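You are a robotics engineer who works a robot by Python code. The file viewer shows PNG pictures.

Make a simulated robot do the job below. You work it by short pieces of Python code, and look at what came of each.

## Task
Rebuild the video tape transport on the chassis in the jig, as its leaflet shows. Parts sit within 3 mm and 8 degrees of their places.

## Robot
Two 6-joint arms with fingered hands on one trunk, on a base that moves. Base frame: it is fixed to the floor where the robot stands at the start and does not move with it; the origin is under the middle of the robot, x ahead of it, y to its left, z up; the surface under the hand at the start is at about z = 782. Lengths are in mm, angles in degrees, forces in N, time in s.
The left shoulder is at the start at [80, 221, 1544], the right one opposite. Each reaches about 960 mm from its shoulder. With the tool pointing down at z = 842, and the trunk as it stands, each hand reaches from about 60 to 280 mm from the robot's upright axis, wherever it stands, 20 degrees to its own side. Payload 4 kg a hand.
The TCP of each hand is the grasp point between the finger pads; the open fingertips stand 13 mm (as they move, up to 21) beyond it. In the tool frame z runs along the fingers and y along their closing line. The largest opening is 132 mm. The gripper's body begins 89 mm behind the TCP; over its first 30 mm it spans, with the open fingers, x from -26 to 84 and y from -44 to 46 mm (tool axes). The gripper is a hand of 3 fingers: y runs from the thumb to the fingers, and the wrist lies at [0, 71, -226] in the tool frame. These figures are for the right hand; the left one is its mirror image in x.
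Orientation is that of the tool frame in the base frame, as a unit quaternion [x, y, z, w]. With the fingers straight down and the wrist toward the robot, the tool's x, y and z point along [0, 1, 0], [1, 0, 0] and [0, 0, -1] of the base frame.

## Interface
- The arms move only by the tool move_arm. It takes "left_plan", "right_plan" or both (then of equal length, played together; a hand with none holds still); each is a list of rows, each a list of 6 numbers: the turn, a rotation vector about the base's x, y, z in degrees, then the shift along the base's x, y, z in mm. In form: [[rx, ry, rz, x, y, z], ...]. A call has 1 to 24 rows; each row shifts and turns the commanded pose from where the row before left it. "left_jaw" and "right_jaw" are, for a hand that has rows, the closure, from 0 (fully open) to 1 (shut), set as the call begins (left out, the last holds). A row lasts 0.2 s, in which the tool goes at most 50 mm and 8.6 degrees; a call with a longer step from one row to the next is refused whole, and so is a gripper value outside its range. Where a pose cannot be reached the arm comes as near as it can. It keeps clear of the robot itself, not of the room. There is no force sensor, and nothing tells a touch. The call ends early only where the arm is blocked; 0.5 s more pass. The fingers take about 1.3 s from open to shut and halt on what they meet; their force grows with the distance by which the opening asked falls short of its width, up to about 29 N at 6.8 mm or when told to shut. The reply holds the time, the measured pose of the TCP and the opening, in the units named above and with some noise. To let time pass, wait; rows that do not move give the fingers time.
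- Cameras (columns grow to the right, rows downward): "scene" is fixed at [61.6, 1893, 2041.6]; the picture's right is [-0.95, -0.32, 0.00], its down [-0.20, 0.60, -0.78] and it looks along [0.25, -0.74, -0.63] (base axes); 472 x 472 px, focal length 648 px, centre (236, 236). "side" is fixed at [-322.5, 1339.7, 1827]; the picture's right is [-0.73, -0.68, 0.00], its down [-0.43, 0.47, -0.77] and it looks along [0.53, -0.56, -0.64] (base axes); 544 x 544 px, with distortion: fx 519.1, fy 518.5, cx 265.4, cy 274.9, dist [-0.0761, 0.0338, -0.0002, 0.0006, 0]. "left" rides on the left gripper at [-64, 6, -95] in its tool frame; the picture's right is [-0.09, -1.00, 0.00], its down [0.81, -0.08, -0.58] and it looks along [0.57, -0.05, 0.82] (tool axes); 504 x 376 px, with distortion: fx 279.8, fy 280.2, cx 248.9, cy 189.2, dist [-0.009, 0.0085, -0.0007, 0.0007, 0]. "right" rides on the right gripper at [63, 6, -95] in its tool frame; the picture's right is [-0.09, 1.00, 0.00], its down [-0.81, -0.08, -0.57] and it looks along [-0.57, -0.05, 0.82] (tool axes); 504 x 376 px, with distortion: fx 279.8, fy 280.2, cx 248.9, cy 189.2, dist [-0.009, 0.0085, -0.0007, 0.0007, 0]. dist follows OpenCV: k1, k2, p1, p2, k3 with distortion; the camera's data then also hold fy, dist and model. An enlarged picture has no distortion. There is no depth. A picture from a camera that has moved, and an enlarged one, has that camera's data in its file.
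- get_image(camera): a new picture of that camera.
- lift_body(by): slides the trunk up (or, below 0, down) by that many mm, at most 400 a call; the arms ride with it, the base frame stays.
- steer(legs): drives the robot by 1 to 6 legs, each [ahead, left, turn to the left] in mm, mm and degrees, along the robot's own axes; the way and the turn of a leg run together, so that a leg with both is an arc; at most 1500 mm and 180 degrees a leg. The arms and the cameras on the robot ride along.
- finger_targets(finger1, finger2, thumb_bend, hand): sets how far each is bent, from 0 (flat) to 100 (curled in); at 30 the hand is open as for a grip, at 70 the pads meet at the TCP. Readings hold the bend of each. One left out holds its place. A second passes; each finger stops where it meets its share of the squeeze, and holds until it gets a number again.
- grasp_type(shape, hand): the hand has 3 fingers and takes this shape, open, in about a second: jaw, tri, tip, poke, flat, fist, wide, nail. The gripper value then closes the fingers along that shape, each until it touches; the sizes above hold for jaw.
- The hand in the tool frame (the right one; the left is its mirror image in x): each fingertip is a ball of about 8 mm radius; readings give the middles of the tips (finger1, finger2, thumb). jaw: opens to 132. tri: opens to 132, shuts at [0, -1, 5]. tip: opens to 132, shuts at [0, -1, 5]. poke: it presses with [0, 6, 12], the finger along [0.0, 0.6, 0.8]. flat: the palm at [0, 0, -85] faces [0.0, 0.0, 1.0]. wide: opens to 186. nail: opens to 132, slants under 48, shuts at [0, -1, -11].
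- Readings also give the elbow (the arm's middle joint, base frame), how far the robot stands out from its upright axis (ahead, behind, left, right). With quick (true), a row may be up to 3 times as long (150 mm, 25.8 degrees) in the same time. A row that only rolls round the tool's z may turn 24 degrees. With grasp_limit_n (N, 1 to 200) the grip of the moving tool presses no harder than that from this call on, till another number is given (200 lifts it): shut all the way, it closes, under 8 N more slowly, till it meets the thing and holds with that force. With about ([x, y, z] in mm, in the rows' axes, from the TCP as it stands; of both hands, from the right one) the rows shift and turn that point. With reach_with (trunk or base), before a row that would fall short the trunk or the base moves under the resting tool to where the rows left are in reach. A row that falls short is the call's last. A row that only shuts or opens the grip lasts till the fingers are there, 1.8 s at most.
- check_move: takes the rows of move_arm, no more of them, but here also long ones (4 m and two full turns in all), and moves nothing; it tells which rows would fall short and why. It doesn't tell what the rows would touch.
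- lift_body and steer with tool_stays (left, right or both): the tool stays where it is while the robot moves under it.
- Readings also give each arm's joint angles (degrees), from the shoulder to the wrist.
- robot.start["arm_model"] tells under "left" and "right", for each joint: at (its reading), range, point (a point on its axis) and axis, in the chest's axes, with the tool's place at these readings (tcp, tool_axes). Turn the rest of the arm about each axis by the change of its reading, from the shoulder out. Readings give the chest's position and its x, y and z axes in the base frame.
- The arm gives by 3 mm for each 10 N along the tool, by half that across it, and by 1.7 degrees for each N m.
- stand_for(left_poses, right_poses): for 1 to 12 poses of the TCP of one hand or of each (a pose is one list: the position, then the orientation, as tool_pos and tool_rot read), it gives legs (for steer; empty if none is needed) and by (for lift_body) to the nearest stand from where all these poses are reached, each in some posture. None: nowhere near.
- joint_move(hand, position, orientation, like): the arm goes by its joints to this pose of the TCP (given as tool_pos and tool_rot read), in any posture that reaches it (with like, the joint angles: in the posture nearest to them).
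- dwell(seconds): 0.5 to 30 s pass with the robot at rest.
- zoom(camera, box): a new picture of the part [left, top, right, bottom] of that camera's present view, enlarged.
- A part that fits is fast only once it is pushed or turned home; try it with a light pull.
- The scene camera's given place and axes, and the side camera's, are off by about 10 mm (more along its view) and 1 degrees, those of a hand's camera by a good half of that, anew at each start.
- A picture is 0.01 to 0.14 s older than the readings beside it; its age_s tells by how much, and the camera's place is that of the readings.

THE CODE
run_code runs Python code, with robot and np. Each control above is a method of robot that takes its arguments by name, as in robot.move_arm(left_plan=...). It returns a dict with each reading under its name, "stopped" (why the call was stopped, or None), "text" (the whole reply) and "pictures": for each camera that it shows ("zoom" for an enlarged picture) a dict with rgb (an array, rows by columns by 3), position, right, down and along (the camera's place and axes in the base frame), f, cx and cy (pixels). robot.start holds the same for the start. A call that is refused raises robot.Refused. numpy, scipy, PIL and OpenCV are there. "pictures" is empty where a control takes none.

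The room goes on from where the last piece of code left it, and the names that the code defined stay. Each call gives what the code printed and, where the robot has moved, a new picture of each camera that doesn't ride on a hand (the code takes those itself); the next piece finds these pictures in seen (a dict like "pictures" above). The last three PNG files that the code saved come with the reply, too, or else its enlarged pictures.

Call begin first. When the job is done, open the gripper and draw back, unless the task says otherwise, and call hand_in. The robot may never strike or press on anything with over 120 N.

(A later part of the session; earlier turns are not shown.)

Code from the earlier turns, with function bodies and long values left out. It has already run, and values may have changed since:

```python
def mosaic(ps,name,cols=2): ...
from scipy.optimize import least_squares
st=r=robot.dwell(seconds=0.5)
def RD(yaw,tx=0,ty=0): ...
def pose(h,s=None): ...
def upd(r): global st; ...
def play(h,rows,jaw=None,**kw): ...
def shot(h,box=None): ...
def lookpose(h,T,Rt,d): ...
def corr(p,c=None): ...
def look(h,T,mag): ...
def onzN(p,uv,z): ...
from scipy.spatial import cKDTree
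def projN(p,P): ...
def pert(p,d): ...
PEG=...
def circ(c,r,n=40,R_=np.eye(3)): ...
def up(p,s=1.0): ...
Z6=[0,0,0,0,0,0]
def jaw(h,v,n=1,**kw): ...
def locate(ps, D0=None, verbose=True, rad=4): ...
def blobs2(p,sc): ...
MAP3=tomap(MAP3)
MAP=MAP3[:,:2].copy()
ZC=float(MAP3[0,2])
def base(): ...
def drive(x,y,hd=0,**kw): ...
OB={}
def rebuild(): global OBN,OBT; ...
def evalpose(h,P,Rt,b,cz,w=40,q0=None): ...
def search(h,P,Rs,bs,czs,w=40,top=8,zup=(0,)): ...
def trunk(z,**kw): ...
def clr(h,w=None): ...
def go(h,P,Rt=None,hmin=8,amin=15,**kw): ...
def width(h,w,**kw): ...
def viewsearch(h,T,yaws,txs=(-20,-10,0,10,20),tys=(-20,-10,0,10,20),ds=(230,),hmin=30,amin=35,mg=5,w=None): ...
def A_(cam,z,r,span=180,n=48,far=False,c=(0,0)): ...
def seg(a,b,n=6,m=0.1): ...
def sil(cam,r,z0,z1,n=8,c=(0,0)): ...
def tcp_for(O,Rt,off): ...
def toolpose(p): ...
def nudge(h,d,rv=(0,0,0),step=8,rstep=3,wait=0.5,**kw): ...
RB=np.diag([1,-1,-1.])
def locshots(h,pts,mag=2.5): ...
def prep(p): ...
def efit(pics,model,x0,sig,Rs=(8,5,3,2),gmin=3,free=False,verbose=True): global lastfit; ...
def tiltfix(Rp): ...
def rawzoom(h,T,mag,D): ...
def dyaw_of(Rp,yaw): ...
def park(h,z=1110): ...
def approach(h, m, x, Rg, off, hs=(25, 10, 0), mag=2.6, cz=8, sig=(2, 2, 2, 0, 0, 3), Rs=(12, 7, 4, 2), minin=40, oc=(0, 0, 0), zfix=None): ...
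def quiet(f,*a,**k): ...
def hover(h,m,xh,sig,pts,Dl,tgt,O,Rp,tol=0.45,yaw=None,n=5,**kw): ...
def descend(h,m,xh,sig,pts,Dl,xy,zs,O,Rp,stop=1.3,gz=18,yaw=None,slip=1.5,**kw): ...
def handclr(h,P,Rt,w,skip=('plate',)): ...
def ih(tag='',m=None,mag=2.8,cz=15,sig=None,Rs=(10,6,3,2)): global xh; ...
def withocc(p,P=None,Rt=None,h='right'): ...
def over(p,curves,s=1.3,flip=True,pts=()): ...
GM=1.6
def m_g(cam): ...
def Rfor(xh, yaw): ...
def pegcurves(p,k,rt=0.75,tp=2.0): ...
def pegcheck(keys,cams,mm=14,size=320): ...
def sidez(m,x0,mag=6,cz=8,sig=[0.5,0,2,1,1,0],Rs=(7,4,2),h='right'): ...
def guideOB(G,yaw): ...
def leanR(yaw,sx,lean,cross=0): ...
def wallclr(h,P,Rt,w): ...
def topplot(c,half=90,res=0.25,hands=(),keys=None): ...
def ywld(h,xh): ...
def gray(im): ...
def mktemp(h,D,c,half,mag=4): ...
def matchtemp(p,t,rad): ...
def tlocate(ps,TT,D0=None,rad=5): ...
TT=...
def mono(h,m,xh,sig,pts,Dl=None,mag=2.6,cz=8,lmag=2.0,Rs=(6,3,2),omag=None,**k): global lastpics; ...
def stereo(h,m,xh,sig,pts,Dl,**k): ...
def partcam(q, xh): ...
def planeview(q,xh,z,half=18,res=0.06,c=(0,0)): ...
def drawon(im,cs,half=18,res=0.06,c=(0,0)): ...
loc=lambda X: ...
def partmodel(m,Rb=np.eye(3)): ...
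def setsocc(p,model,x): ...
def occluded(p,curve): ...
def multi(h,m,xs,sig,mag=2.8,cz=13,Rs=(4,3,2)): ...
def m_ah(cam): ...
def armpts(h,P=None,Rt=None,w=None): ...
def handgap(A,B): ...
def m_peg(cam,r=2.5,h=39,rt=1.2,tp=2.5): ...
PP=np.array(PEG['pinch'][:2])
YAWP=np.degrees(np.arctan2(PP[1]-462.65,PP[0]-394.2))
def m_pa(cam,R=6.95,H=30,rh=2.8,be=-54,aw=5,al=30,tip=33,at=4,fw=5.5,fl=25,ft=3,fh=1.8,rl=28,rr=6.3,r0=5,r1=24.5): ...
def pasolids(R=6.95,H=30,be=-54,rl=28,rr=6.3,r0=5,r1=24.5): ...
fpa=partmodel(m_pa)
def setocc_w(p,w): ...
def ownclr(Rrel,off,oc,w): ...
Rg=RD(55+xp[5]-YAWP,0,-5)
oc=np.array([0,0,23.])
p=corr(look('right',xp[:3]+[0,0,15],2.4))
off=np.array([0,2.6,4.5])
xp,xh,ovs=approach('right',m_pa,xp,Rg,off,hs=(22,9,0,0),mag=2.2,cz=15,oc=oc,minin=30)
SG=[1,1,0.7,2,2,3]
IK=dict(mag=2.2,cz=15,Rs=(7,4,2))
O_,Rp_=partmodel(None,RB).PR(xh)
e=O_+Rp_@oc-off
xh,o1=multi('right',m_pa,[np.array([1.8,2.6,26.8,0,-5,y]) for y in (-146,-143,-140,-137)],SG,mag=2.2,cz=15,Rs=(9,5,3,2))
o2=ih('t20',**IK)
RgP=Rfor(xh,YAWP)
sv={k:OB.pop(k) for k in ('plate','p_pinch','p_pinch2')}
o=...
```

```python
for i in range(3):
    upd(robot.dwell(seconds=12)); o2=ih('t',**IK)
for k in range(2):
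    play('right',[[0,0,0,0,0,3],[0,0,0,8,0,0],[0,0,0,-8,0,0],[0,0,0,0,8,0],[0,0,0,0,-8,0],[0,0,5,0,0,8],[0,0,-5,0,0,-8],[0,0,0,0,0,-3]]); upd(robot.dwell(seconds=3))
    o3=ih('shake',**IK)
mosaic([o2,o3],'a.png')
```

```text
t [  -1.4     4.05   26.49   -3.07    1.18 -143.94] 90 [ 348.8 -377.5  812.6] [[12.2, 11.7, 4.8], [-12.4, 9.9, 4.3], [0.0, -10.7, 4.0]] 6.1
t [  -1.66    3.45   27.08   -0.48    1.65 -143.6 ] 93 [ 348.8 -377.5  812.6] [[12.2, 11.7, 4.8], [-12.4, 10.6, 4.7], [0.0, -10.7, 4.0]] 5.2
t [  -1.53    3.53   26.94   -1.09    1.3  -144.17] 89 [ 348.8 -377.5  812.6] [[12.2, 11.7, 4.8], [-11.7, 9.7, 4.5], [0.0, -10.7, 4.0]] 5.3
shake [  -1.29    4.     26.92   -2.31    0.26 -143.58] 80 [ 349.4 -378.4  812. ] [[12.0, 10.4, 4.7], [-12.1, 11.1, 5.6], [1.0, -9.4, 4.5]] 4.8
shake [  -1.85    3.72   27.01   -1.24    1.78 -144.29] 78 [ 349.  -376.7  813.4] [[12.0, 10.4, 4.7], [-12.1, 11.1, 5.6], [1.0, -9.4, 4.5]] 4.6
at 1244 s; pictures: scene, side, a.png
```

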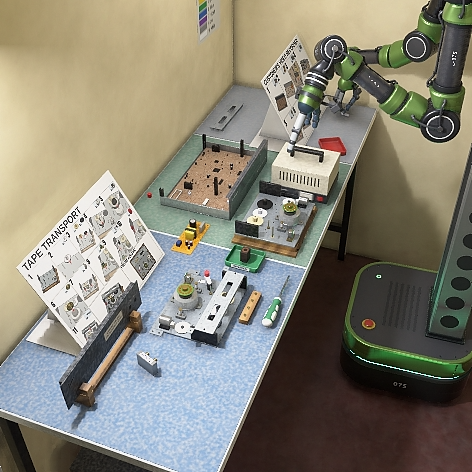

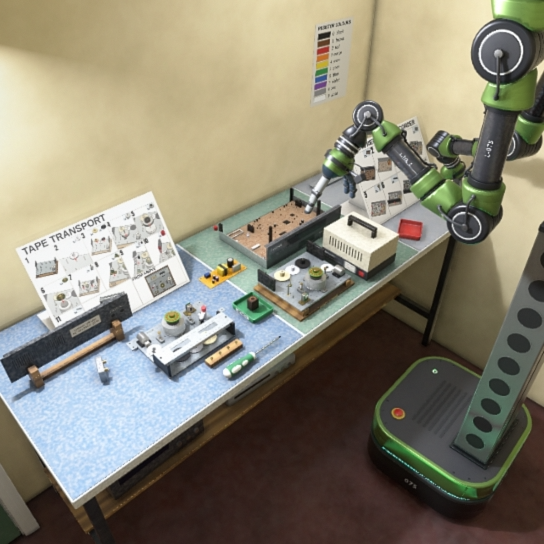

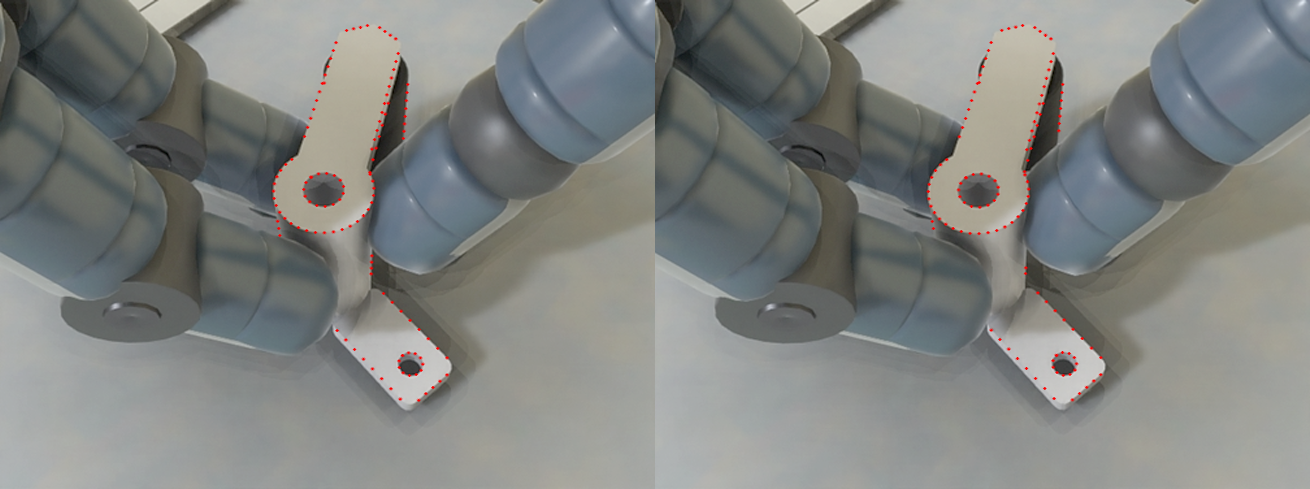

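```python
play('right',[Z6]*4,grasp_limit_n=9); upd(robot.dwell(seconds=1)); o2=ih('9N',**IK)
for i in range(3):
    upd(robot.dwell(seconds=8)); o3=ih('t',**IK)
play('right',[[0,0,0,0,0,3],[0,0,0,8,0,0],[0,0,0,-8,0,0],[0,0,0,0,8,0],[0,0,0,0,-8,0],[0,0,5,0,0,8],[0,0,-5,0,0,-8],[0,0,0,0,0,-3]]); upd(robot.dwell(seconds=3)); o3=ih('shake',**IK)
mosaic([o2,o3],'a.png')
```

```text
9N [  -1.63    3.81   26.9    -1.47    1.1  -144.17] 82 [ 349.  -376.7  813.4] [[12.0, 10.4, 4.7], [-12.1, 11.1, 5.6], [1.0, -9.4, 4.5]] 4.7
t [  -1.62    3.83   26.88   -1.51    1.11 -144.16] 79 [ 349.  -376.7  813.4] [[12.0, 10.4, 4.7], [-12.1, 11.1, 5.6], [1.0, -9.4, 4.5]] 4.7
t [  -1.62    3.84   26.92   -1.52    1.06 -144.12] 82 [ 349.  -376.7  813.4] [[12.0, 10.4, 4.7], [-12.1, 11.1, 5.6], [1.0, -9.4, 4.5]] 4.7
t [  -1.62    3.84   26.91   -1.52    1.07 -144.12] 80 [ 349.  -376.7  813.4] [[12.0, 10.4, 4.7], [-12.1, 11.1, 5.6], [1.0, -9.4, 4.5]] 4.7
shake [  -1.63    3.84   26.93   -1.51    1.07 -144.13] 83 [ 348.9 -377.6  814.1] [[12.0, 10.4, 4.7], [-12.1, 11.1, 5.6], [1.0, -9.4, 4.5]] 4.7
at 1275 s; pictures: scene, side, a.png
```

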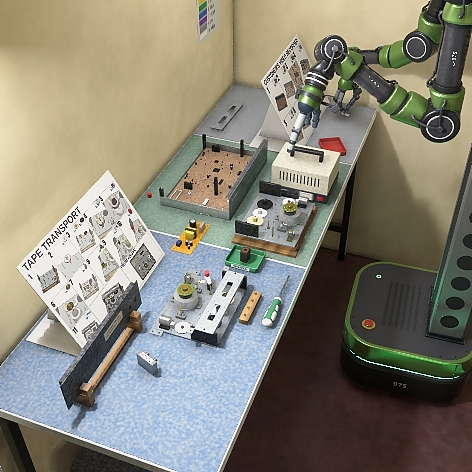

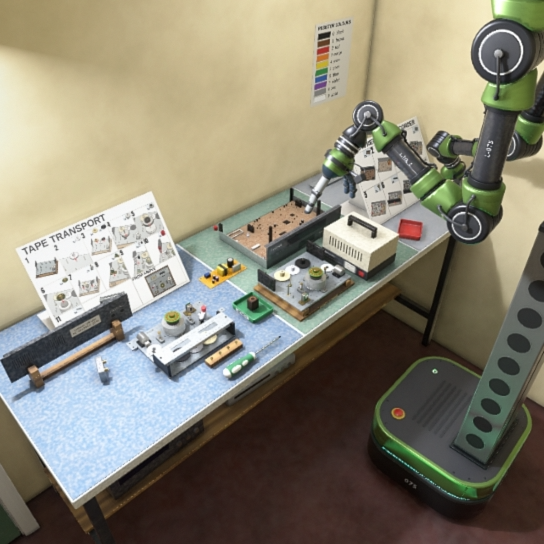

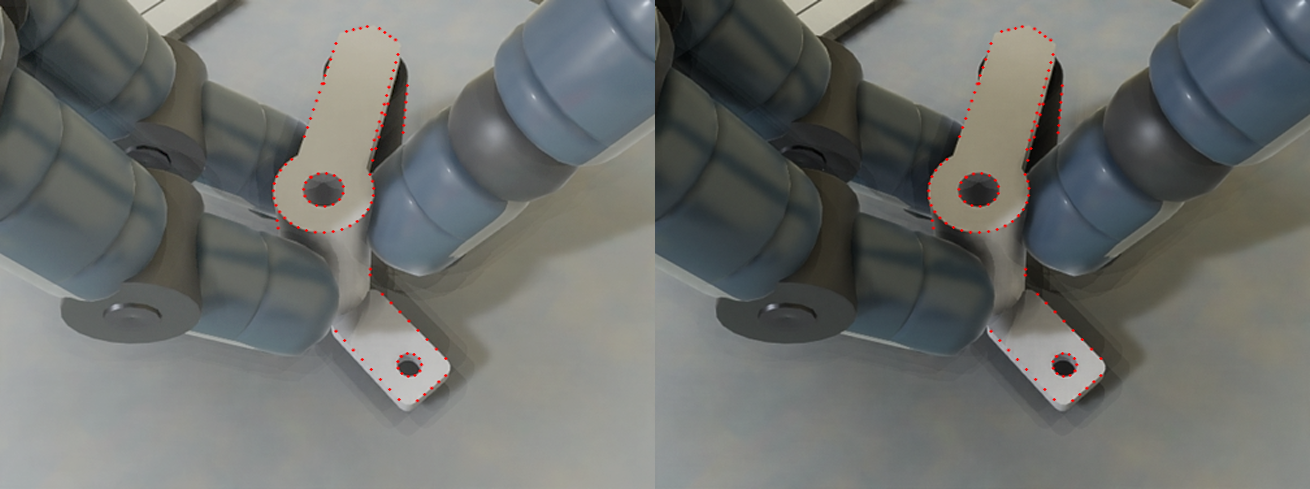

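```python
P,Rt=pose('right'); print(go('right',P+[0,10,60],Rt,step=15))
yw=ywld('right',xh)
print(go('right',[330,-260,930],Rfor(xh,yw+42),step=20,rstep=5)); print(go('right',[370,-150,1012],Rfor(xh,yw+62),step=20,rstep=5)); ih('travel',**IK)
drive(20,860); trunk(1575); print(pose('right')[0],clr('right'),clr('left')); ih('driven',**IK)
RgP=Rfor(xh,YAWP)
print(go('right',[425,520,975],Rfor(xh,YAWP+15),step=20,rstep=5))
print(go('right',tcp_for(np.r_[PP,ZC+66],RgP,xh[:3]),RgP,step=15,rstep=5))
o1=ih('above',**IK)
Rr=armpts('right'); T=np.r_[PP,ZC+25]
for r in viewsearch('left',T,(-178,-165,-150),txs=(0,),tys=(25,33),ds=(300,380),hmin=50,amin=60,mg=4): 
    P=lookpose('left',T,RD(*r[:3]),r[3]); print(r,np.round(P),handgap(armpts('left',P,RD(*r[:3])),Rr))
mosaic([o1,up(shot('right'),1.3)],'a.png')
```

```text
((56, 'wall'), (115, 'wall'), 17.1)
((76, 'wall'), (140, 'wall'), 17.4)
((128, 'redtray'), (214, 'wall'), 10.8)
travel [  -1.75    3.88   26.9    -1.33    1.2  -144.3 ] 83 [ 367.3 -149.5 1012.7] [[12.0, 10.4, 4.7], [-12.1, 11.1, 5.6], [1.0, -9.4, 4.5]] 4.7
base [ 25.7 851.9  -0.2] [29.5, 859.3, 1550.5]
chest [28.4, 854.3, 1573.6]
[ 442.1  647.7 1037.3] ((188, 'ref'), (349, 'tools')) ((248, 'panel'), (444, 'panel'))
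driven [  -1.62    3.93   26.68   -1.39    1.19 -144.27] 96 [ 442.1  647.7 1037.3] [[12.0, 10.4, 4.7], [-12.1, 11.1, 5.6], [1.0, -9.4, 4.5]] 4.7
((108, 'jig'), (303, 'jig'), 7.9)
((41, 'p_pinch'), (223, 'jig'), 8.7)
above [  -0.83    3.81   26.07   -1.07    0.36 -144.07] 79 [414.1 457.3 910.5] [[12.0, 10.4, 4.7], [-12.1, 11.1, 5.6], [1.0, -9.4, 4.5]] 4.7
(-178, 0, 25, 300, -85, 60, (87, 'ref'), (271, 'ref'), 48.8) [400. 622. 933.] 45
(-178, 0, 25, 380, -85, 60, (125, 'ref'), (312, 'ref'), 50.4) [393. 691. 973.] 102
(-178, 0, 33, 300, -85, 68, (63, 'ref'), (236, 'ref'), 51.6) [399. 633. 910.] 86
(-178, 0, 33, 380, -85, 68, (92, 'ref'), (268, 'ref'), 54.2) [393. 707. 940.] 143
(-165, 0, 25, 300, -72, 60, (87, 'ref'), (282, 'tools'), 40.5) [364. 614. 933.] -3
(-165, 0, 25, 380, -72, 60, (126, 'ref'), (326, 'tools'), 41.5) [342. 680. 973.] 42
(-165, 0, 33, 300, -72, 68, (63, 'ref'), (246, 'tools'), 41.3) [361. 625. 910.] 39
(-165, 0, 33, 380, -72, 68, (94, 'ref'), (282, 'tools'), 42.8) [338. 696. 940.] 83
(-150, 0, 25, 300, -57, 60, (95, 'ref'), (295, 'tools'), 31.7) [326. 596. 933.] -59
(-150, 0, 25, 380, -57, 60, (146, 'ref'), (347, 'tools'), 28.4) [288. 654. 973.] -36
(-150, 0, 33, 300, -57, 68, (76, 'ref'), (267, 'tools'), 30.2) [320. 606. 910.] -12
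(-150, 0, 33, 380, -57, 68, (115, 'tools'), (313, 'tools'), 25.9) [280. 668. 940.] 10
at 1290 s; pictures: scene, side, a.png
```

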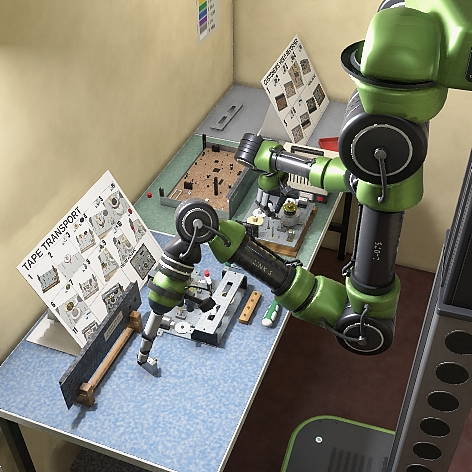

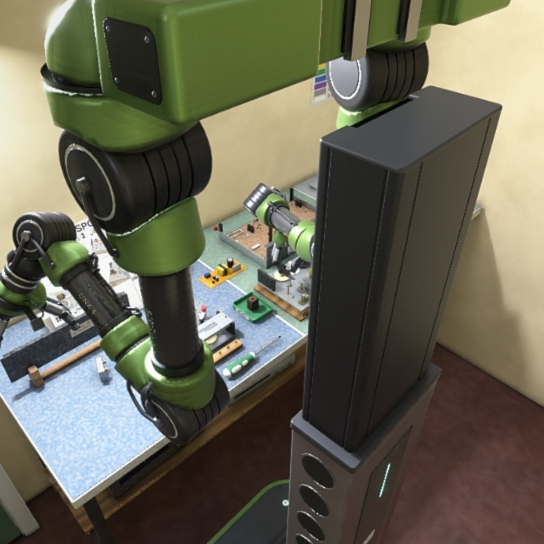

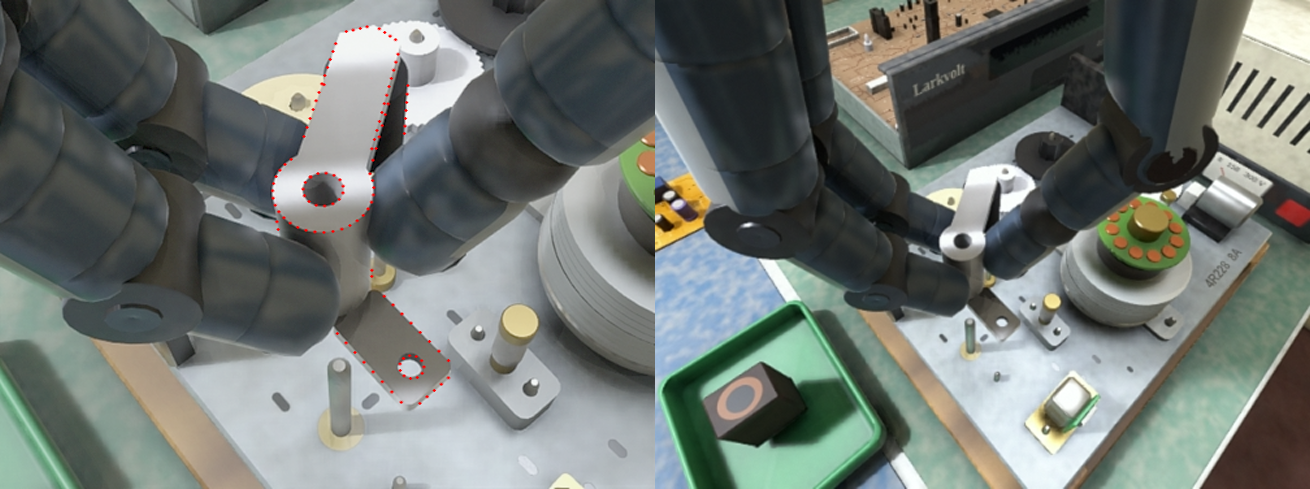

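```python
locate1=locate
def locate(ps,D0=None,verbose=True,rad=4):
    if isinstance(ps,dict): ps=[ps]
    D,n=locate1(ps,D0,verbose=False,rad=rad); tr=cKDTree(MAP)
    Bl=[blobs2(p,(p['f']/np.abs((ZC-p['position'][2])/p['along'][2]))/2.1) for p in ps]
    for th in (1.0,0.45):
        ob=[]; ids=set()
        for p,b in zip(ps,Bl):
            q=pert(p,D)
            if len(b):
                dd,j=tr.query(onzN(q,b,ZC)[:,:2])
                for bb,d_,j_ in zip(b,dd,j):
                    if d_<th: ob.append((p,MAP3[j_],bb[:2])); ids.add(int(j_))
            if p['along'][2]<-0.6:
                for k,t in enumerate(TT):
                    if k in (3,4,5,6): continue
                    m=matchtemp(q,t,2)
                    if m and m[1]>0.8: ob.append((p,t['c'],m[0])); ids.add(100+k)
        def f(D): return np.r_[np.concatenate([(projN(pert(p,D),X)[0]-uv)/(p['f']/3000) for p,X,uv in ob]),D[:3]/0.2,D[3:]/1.5]
        o=least_squares(f,D,loss='soft_l1',f_scale=1.5); D=o.x
    sd=np.sqrt(np.diag(np.linalg.inv(o.jac.T@o.jac)))
    if verbose: print('locate n',len(ids),sorted(ids),'D',D,'rms',round(float(np.sqrt(np.mean(o.fun[:-6]**2))),2),'sd',sd[3:])
    return D,len(ids)
print(go('left',[430,920,1080],RD(-145,0,22)))
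Rl=RD(-178,0,28); print(go('left',lookpose('left',T,Rl,370),Rl)); upd(robot.dwell(seconds=0.5))
fl,pl_=locshots('left',[[370,425,ZC],[425,445,ZC],[430,330,ZC]],4); Dl,n=locate(pl_,rad=8)
PTS=[[415,455,ZC],[365,420,ZC],[365,335,ZC+25]]
KW=dict(mag=2.2,cz=15,omag=5,lmag=2.3,Rs=(5,3,2))
O,Rp,xh,ov,pb=stereo('right',m_pa,xh,SG,PTS,Dl,**KW)
print(O-np.r_[PP,ZC],tiltfix(Rp),dyaw_of(Rp,YAWP),xh)
def pegcurves(p,k,tp=2.5):
    g=PEG[k]; c=np.array(g[:2]); cam=p['position']
    return [circ([g[0],g[1],ZC+g[3]],g[2]/2,14),A_(cam,ZC,g[2],90,10,c=c)]+[seg(s[0],s[-1],6,0) for s in sil(cam,g[2],ZC,ZC+g[3]-tp,6,c=c)]
i1=pegcheck(['pinch'],[('right',lastpics[2]),('left',Dl)])+pegcheck(['pinch2'],[('right',lastpics[2]),('left',Dl)])
mosaic([np.hstack(ov),np.hstack(i1)],'a.png',cols=1)
```

```text
((199, 'panel'), (423, 'ref'), 13.5)
((108, 'ref'), (292, 'ref'), 21.7)
locate n 10 [7, 12, 13, 14, 16, 17, 19, 20, 24, 25] D [ 0.03  0.05 -0.1  -0.9  -1.45  0.31] rms 0.25 sd [0.28 0.42 0.44]
locate n 8 [0, 2, 15, 21, 24, 100, 101, 102] D [-0.15  0.18 -0.27 -0.32  1.33  0.03] rms 1.65 sd [0.28 0.13 0.2 ]
fit [416.82 460.38 883.63  -0.28   0.9   -3.65] inl 68 / 177 med 0.11 sd [0.18 0.12 0.2  0.12 0.2  0.12]
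fit [416.74 460.45 883.92  -0.36   0.78  -3.73] inl 111 / 354 med 0.13 sd [0.05 0.05 0.04 0.11 0.12 0.11]
[ 2.59 -0.96 67.31] [ 0.36 -0.78  0.  ] 0.17194902936040535 [  -0.78    3.8    25.82   -1.08    0.57 -144.17]
at 1296 s; pictures: scene, side, a.png
```

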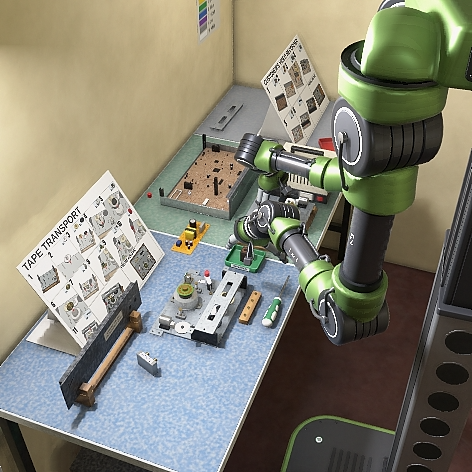

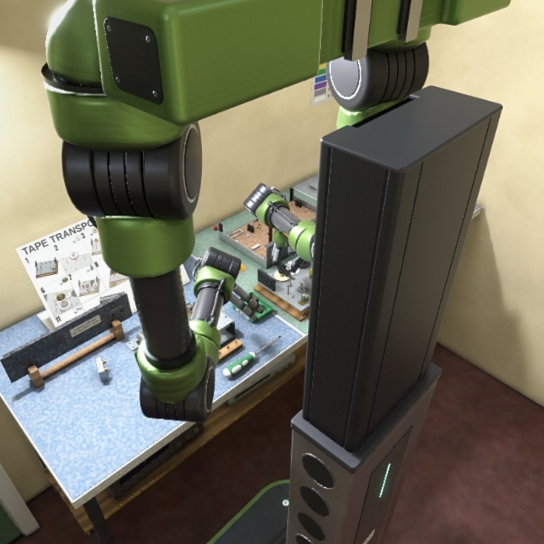

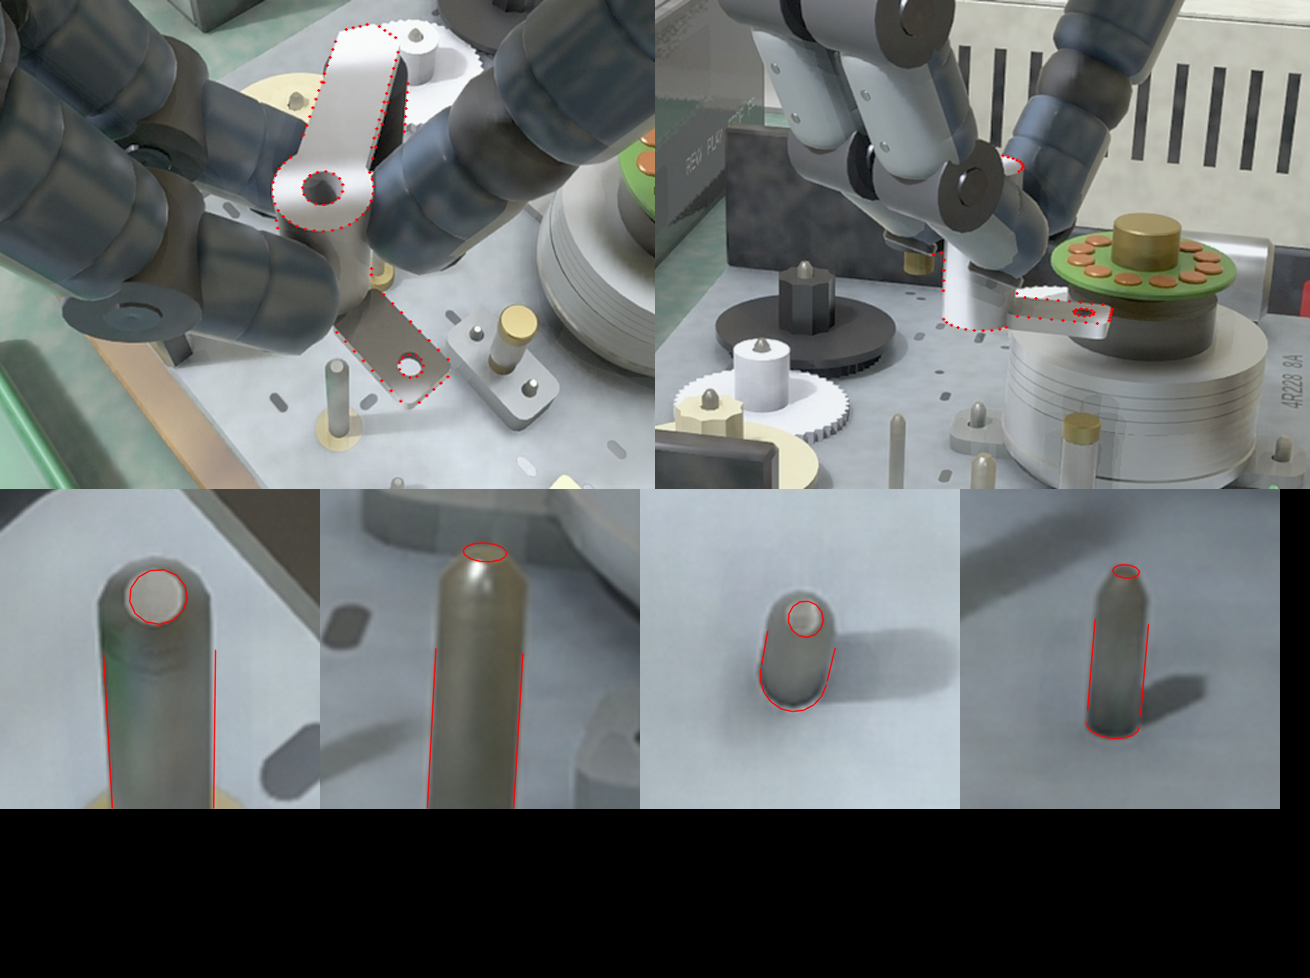

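```python
O,Rp,xh,ov=quiet(hover,'right',m_pa,xh,SG,PTS,Dl,np.r_[PP,ZC+47],O,Rp,yaw=YAWP,n=1,**KW)
O,Rp,xh,ov=quiet(hover,'right',m_pa,xh,SG,PTS,Dl,np.r_[PP,ZC+41.5],O,Rp,yaw=YAWP,tol=0.5,n=5,**KW)
print(O-np.r_[PP,ZC],xh); ov0=ov
if np.linalg.norm(O[:2]-PP)<0.7:
    O,Rp,xh,ov=quiet(descend,'right',m_pa,xh,SG,PTS,Dl,PP,[ZC+z for z in (39,36.5,33.5,29,24,18,13)],O,Rp,stop=1.3,gz=8,yaw=YAWP,slip=1.3,**KW)
print(O-np.r_[PP,ZC],xh)
mosaic(ov0+ov,'a.png')
```

```text
>> hover err [0.13 0.09 0.05] tilt [0.2  0.21] dyaw 0.16 | inl 112 / 354 med 0.26 | ['locate n 6 ']
>> hover err [0.81 1.63 0.5 ] tilt [-0.09 -0.07] dyaw 0.21 | inl 104 / 354 med 0.18 | ['locate n 5 ']
>> hover err [-0.37  0.09  0.54] tilt [-0.03 -0.04] dyaw 0.22 | inl 104 / 354 med 0.16 | ['locate n 7 ']
[-0.37  0.09 42.04] [  -1.72    3.87   27.     -1.14    0.85 -144.27]
>> z-target -0.30 z-ZC 38.70 err [-0.62  0.24] tilt [-0.23 -0.14] dyaw 0.17 slip [-0.29 -0.01  0.68  0.03 -0.25  0.04] | inl 99 / 354 med 0.22  | ['locate n 4 ']
>> z-target 0.49 z-ZC 36.99 err [-0.43  0.19] tilt [-0.37  1.38] dyaw -0.39 slip [-0.14  0.49 -0.7  -1.17  1.24  0.09] | inl 101 / 354 med 0.2  | ['locate n 7 ']
>> z-target 0.48 z-ZC 33.98 err [ 0.4  -0.05] tilt [-0.24  0.18] dyaw 0.21 slip [ 0.38 -0.31 -0.12  0.76 -0.73 -0.13] | inl 120 / 354 med 0.17 | ['locate n 7 ']
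>> z-target 0.11 z-ZC 29.11 err [0.25 0.2 ] tilt [-0.16  1.25] dyaw 0.21 slip [-0.48  0.26  0.17 -0.53  0.88 -0.  ] | inl 107 / 354 med 0.18 | ['locate n 6 ']
>> z-target -0.91 z-ZC 23.09 err [-3.16 -0.64] tilt [0.26 0.18] dyaw -0.5 slip [ 0.84 -0.36 -0.86  0.84 -0.75  0.03] | inl 104 / 354 med 0.16 | ['locate n 1 ']
>> z-target 0.74 z-ZC 18.74 err [0.06 0.37] tilt [-1.43 -1.89] dyaw -0.53 slip [ 1.24 -0.87  0.44  0.01 -2.51  0.78] | inl 119 / 354 med 0.17 | ['locate n 5 ']
HALT | >> z-target 0.74 z-ZC  | []
[ 0.06  0.37 18.74] [  -0.17    3.08   26.61   -1.2    -1.27 -143.46]
at 1309 s; pictures: scene, side, a.png
```

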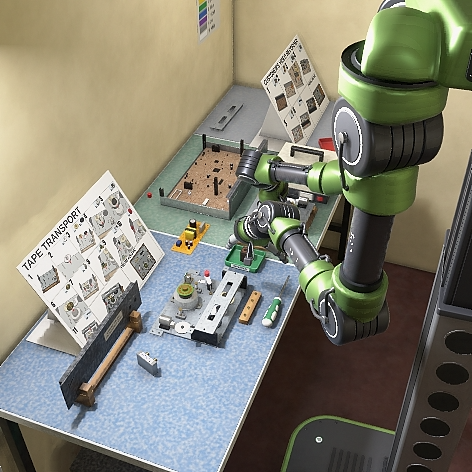

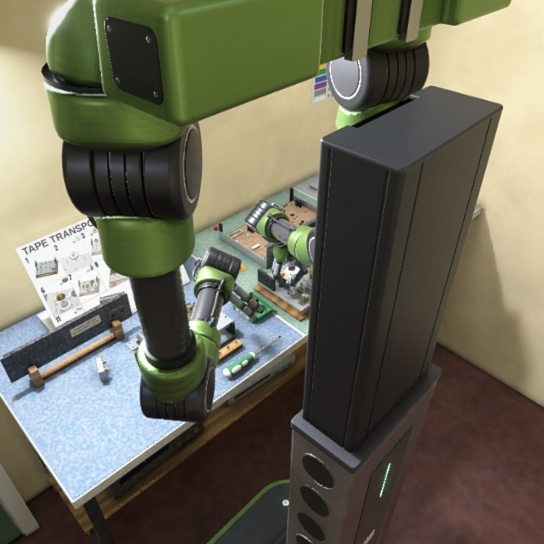

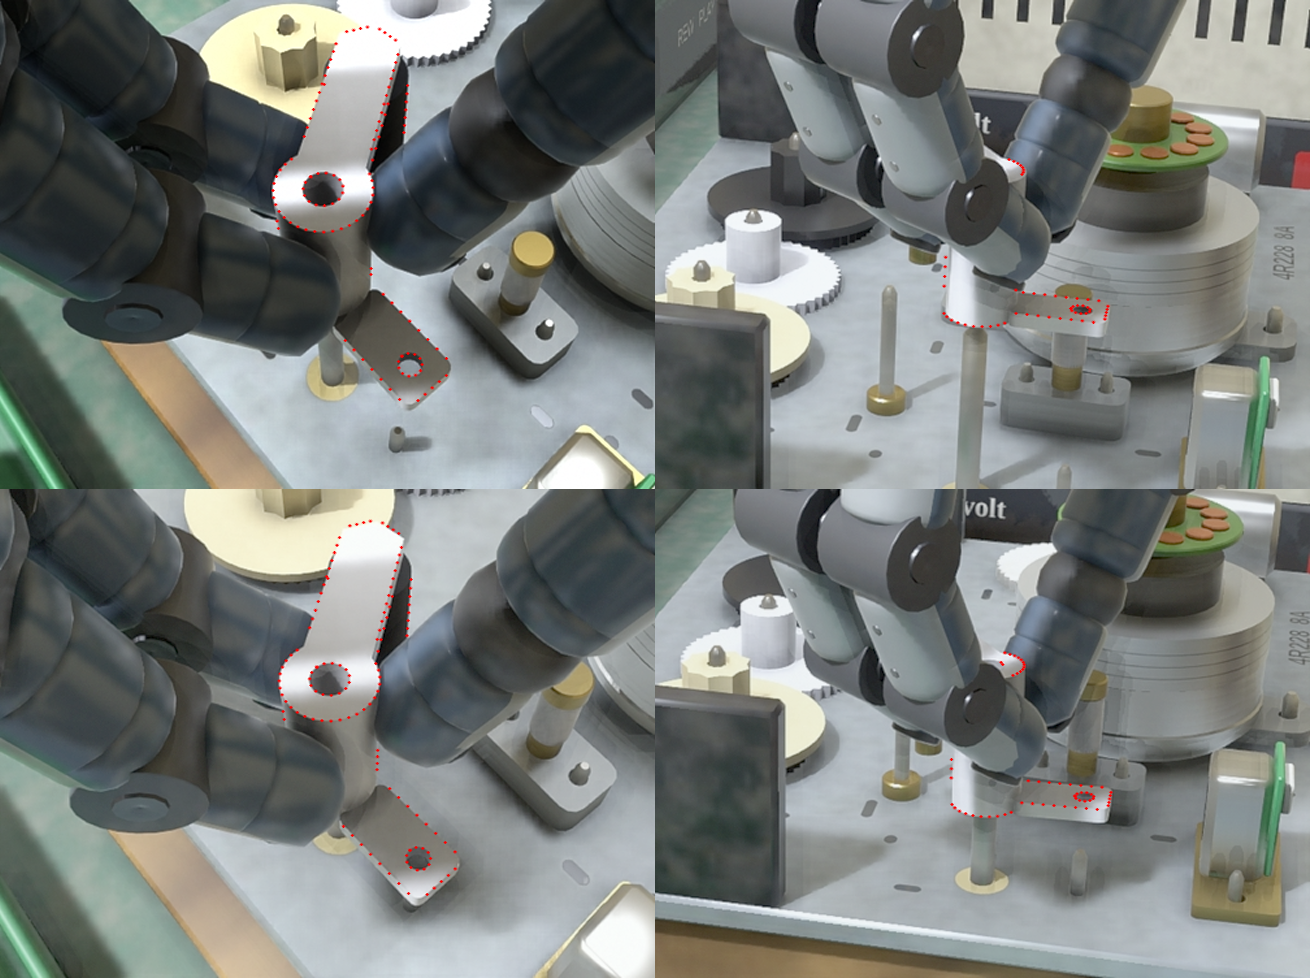

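```python
def held(h,xh,pts,mag=2.0,D0=None,rad=5):
    for att in range(3):
        full,ps=locshots(h,pts,mag*(1,0.85,1.15)[att]); D,n=locate(ps,D0,rad=(rad,3,2.5)[att])
        if n>=4 and np.linalg.norm(D[3:])<5: break
    else: raise Exception('weak localisation')
    P,Rt=toolpose(pert(full,D))
    return P+Rt@xh[:3],Rt@partmodel(None,RB).PR(xh)[1],D
nudge('right',[-1.3,0.4,0],step=1)
PTS=[[400,455,ZC],[365,420,ZC],[365,335,ZC+25]]
O,Rp,xh,ov,pb=stereo('right',m_pa,xh,SG,PTS,Dl,**KW)
print(O-np.r_[PP,ZC],tiltfix(Rp),dyaw_of(Rp,YAWP),xh)
mosaic(ov+[over(rawzoom('right',[390,430,ZC],1.3,lastpics[2]),[],pts=MAP3)],'a.png')
```

```text
locate n 5 [0, 2, 100, 101, 102] D [ 0.    0.   -0.21 -1.72  1.76  0.43] rms 0.15 sd [0.14 0.17 0.5 ]
fit [413.55 462.14 835.75   0.79   1.32  -3.  ] inl 40 / 177 med 0.12 sd [0.07 0.09 0.16 0.19 0.21 0.14]
fit [413.94 461.16 835.07  -1.1    2.5   -3.18] inl 112 / 354 med 0.11 sd [0.05 0.05 0.04 0.09 0.1  0.07]
[-0.21 -0.25 18.46] [ 1.1 -2.5  0. ] -0.35389859423460734 [  -0.81    2.75   26.21    1.16   -0.17 -143.64]
at 1310 s; pictures: scene, side, a.png
```

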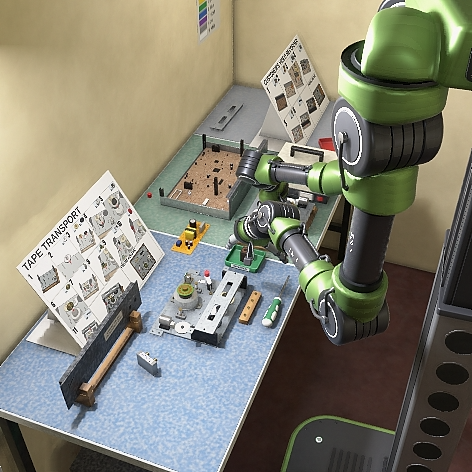

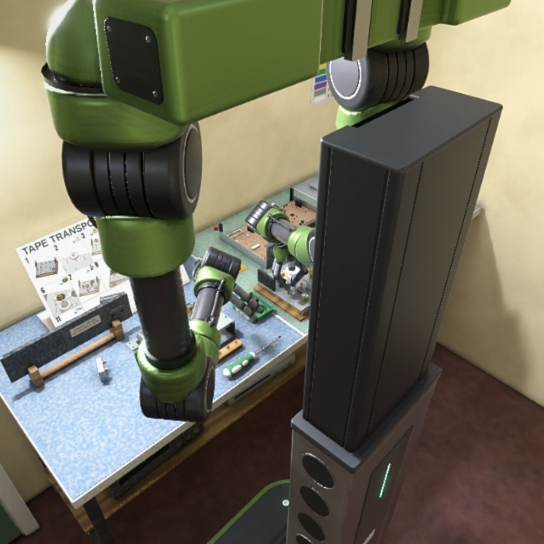

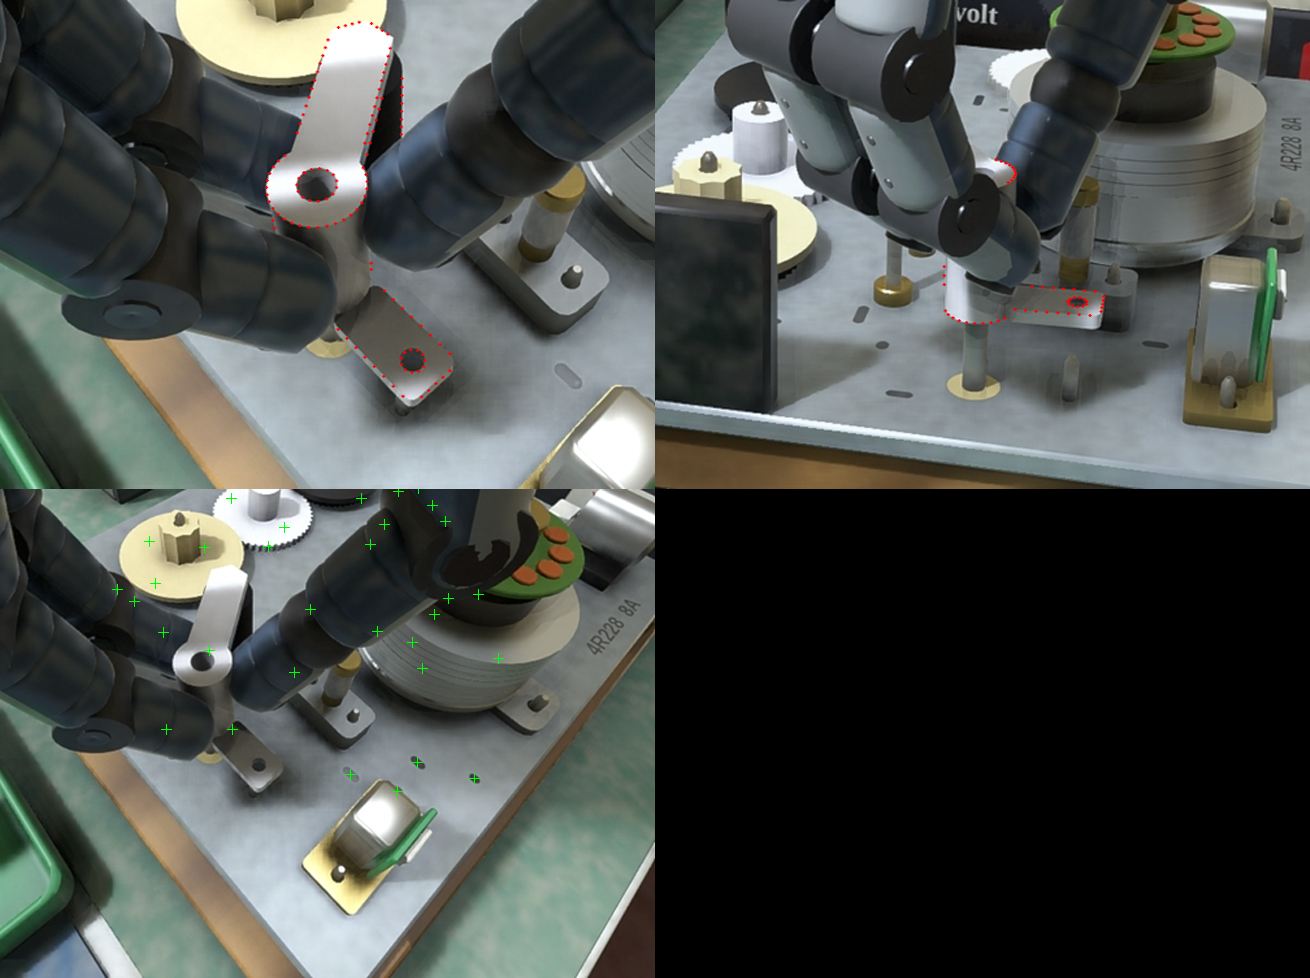

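```python
nudge('right',[-1.1,-0.4,-1.5],step=1)
O,Rp,xh,ov,pb=quiet(stereo,'right',m_pa,xh,SG,PTS,Dl,**KW); print(O-np.r_[PP,ZC],tiltfix(Rp),dyaw_of(Rp,YAWP),xh)
O,Rp,xh,ov=quiet(descend,'right',m_pa,xh,SG,PTS,Dl,PP,[ZC+z for z in (14.5,12)],O,Rp,stop=1.3,gz=23,yaw=YAWP,slip=1.6,**KW)
H=O+Rp@[-20,0,0]; print('foot hole vs peg',H-[*PEG['pinch2'][:2],ZC+10])
mosaic(ov,'a.png')
```

```text
[-0.44 -0.16 16.69] [ 0.38 -1.77  0.  ] 0.20797482914156262 [  -0.86    3.24   25.85    0.08   -0.04 -144.18]
>> z-target 0.32 z-ZC 14.82 err [-0.48  0.  ] tilt [-0.18 -1.06] dyaw 0.23 slip [-0.28  0.31  0.26 -0.77  0.07 -0.05] | inl 123 / 354 med 0.13 | ['locate n 4 ']
>> z-target 0.25 z-ZC 12.25 err [-0.04  0.16] tilt [-0.47 -0.25] dyaw -0.18 slip [-0.84  0.17  1.03 -0.42  0.51 -0.11] | inl 103 / 354 med 0.14 | ['locate n 6 ']
foot hole vs peg [-0.05  0.1   2.35]
at 1313 s; pictures: scene, side, a.png
```

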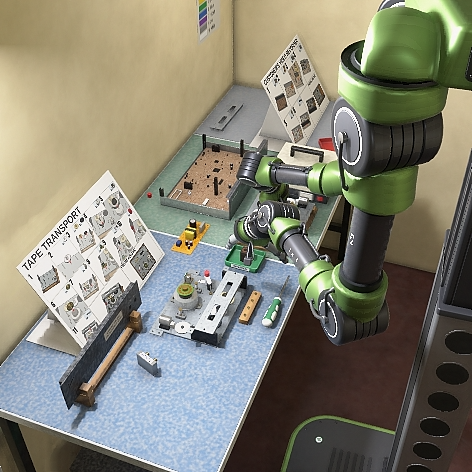

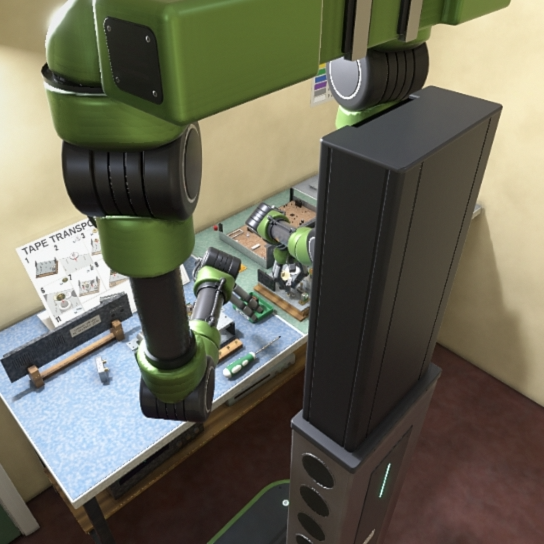

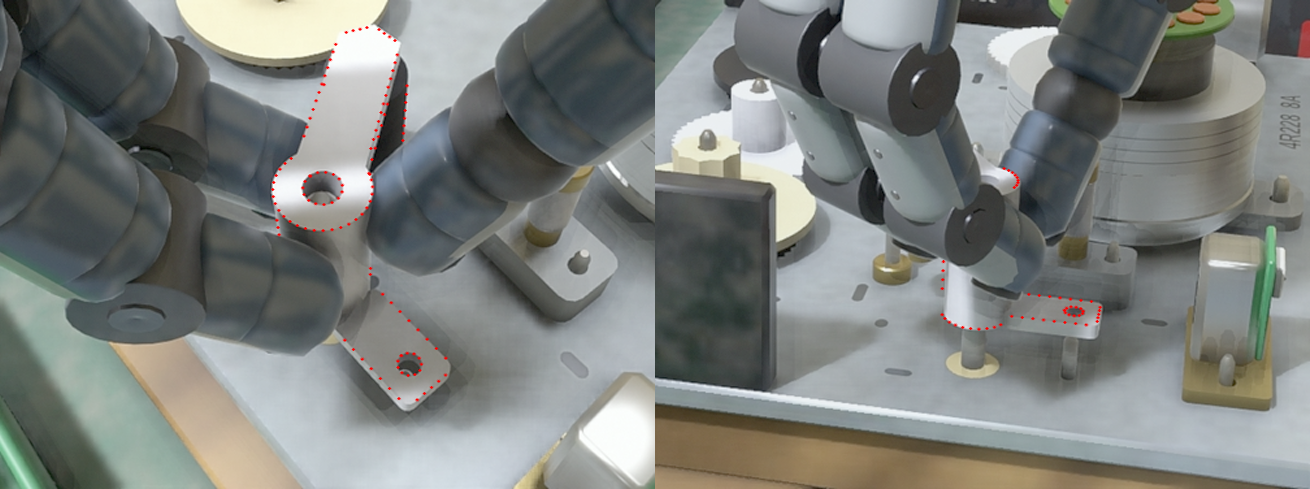

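```python
O,Rp,xh,ov=quiet(descend,'right',m_pa,xh,SG,PTS,Dl,PP,[ZC+z for z in (9.5,7,4.5,2.5)],O,Rp,stop=1.3,gz=23,yaw=YAWP,slip=1.7,**KW)
print(O-np.r_[PP,ZC],xh,st['right_fingertips'])
mosaic(ov+[up(rawzoom('left',[445,478,ZC+45],6,Dl),1.3),up(shot('right'),1.3)],'a.png')
```

```text
>> z-target -2.35 z-ZC 7.15 err [-0.08 -0.92] tilt [ 0.2  -0.52] dyaw 0.21 slip [ 0.08  0.19 -0.67 -0.13  0.58 -0.28] | inl 86 / 354 med 0.13  | ['locate n 4 ']
>> z-target 2.33 z-ZC 9.33 err [-0.75  0.39] tilt [-0.41 -0.91] dyaw -0.1 slip [ 1.06  0.07 -1.5  -0.24 -0.13  0.23] | inl 93 / 354 med 0.24  | ['locate n 4 ']
HALT | >> z-target 2.33 z-ZC  | []
[-0.75  0.39  9.33] [  -0.84    3.98   24.97   -1.48    0.98 -144.4 ] [[11.8, 9.9, 5.2], [-12.0, 10.8, 5.4], [-0.1, -10.0, 4.7]]
at 1315 s; pictures: scene, side, a.png
```

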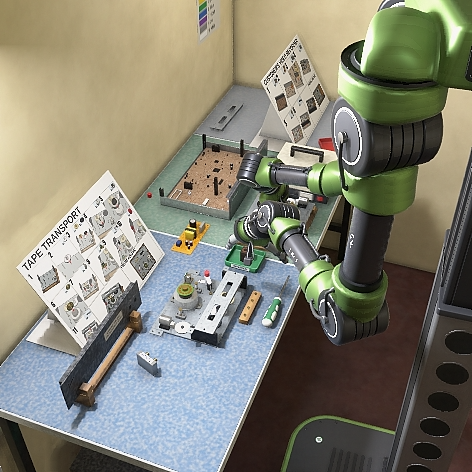

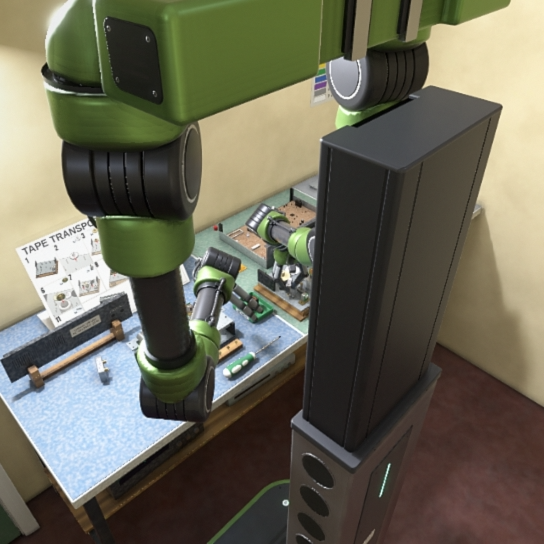

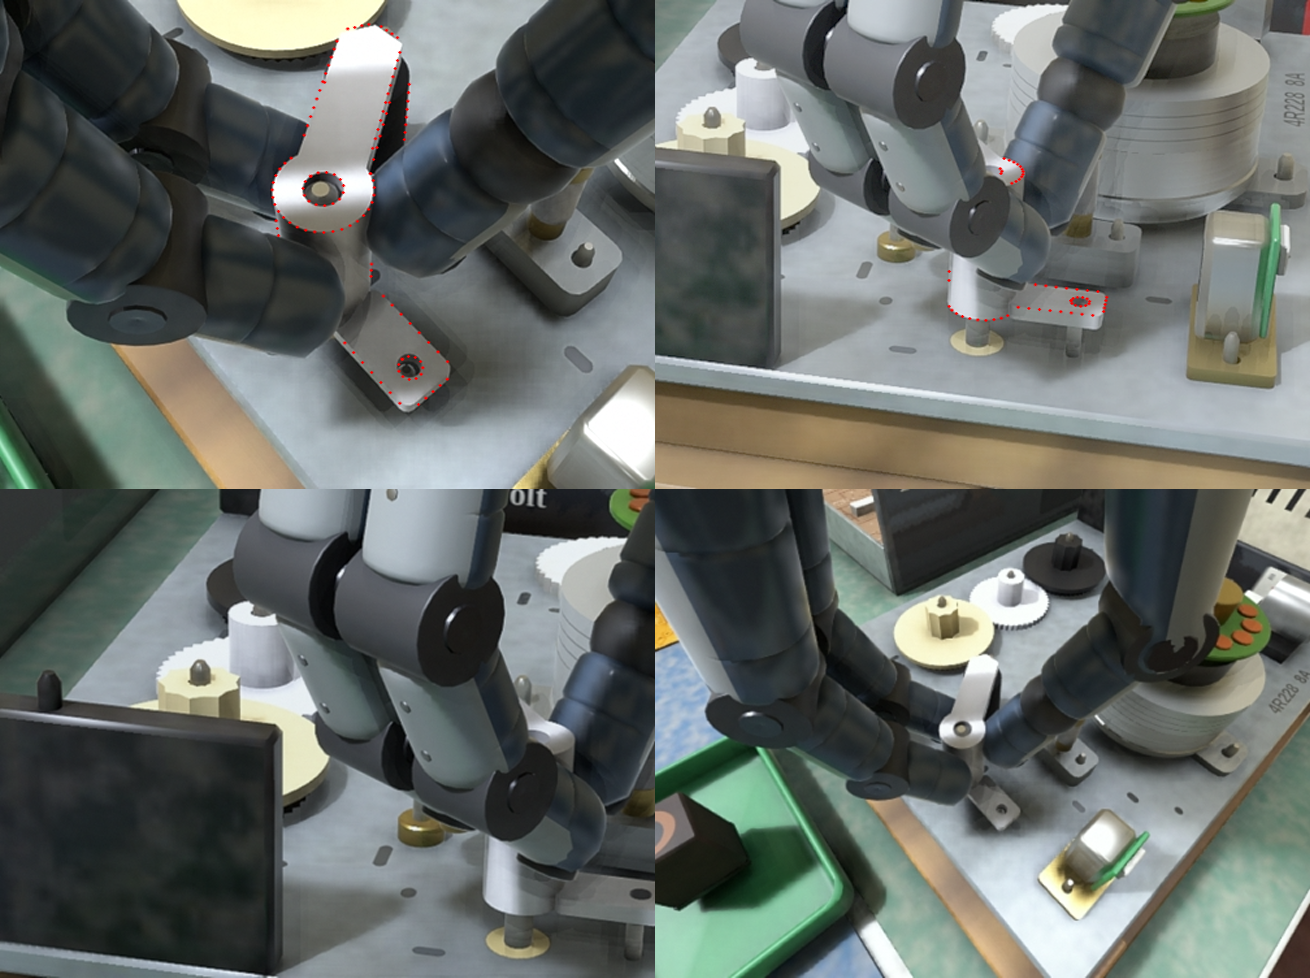

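```python
xh=np.array([-1.5,3.9,26.6,-1.3,1,-144.3]); ih('',**IK)
def sidez(m,x0,mag=6,cz=8,sig=[0.5,0,2,1,1,0],Rs=(7,4,2),h='right'):
    f_=partmodel(m); pb=rawzoom('left',x0[:3]+[0,0,cz],mag,Dl); O,Rp=f_.PR(x0); Ri=partmodel(None,RB).PR(xh)[1]; Rt=Rp@Ri.T; withocc(pb,O-Rt@xh[:3],Rt,h)
    x,_=efit([pb],f_,x0,np.r_[sig,np.zeros(len(x0)-6)],Rs=Rs,verbose=False,gmin=GM); print('side',x[:3]-[0,0,ZC],x[3:6],lastfit['inl'])
    return x,over(pb,f_(x,pb))
xs_=np.r_[PP,ZC+9.1,0,0,YAWP]; xs_,o1=sidez(m_pa,xs_)
for dz in (-2.2,-2.2,-2.2):
    z0=xs_[2]; old=xh.copy(); nudge('right',[0,0,dz],step=1.2); xs_[2]+=dz*0.8; xs_,o1=sidez(m_pa,xs_); o2=ih('',**IK)
    if z0-xs_[2]<0.7 or np.linalg.norm((xh-old)[:3])>1.8: print('HALT'); break
mosaic([o1,o2,up(rawzoom('left',[445,478,ZC+45],6,Dl),1.3)],'a.png')
```

```text
[  -1.75    3.92   26.33   -1.23    0.98 -144.58] 80 [411.  458.6 851.1] [[11.8, 9.9, 5.2], [-12.0, 10.8, 5.4], [-0.1, -10.0, 4.7]] 5.3
side [413.54 461.41   9.37] [-0.42  0.21 -3.56] 41
side [413.57 461.41   7.23] [-0.69  1.26 -3.56] 37
 [  -1.69    3.43   26.42   -0.17    0.79 -144.53] 85 [411.4 458.7 850.3] [[11.8, 9.9, 5.2], [-12.0, 10.8, 5.4], [-0.1, -10.0, 4.7]] 5.3
side [413.63 461.41   4.71] [-0.65  0.16 -3.56] 39
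 [  -1.95    3.77   26.37   -0.98    1.3  -144.61] 82 [412.  458.  847.3] [[11.8, 9.9, 5.2], [-12.0, 10.8, 5.4], [-0.1, -10.0, 4.7]] 5.3
side [413.6  461.41   2.81] [-0.49  0.07 -3.56] 39
 [  -1.97    3.93   26.27   -1.03    1.27 -144.87] 80 [409.8 459.3 845. ] [[11.8, 9.9, 5.2], [-12.0, 10.8, 5.4], [-0.1, -10.0, 4.7]] 5.2
at 1319 s; pictures: scene, side, a.png
```

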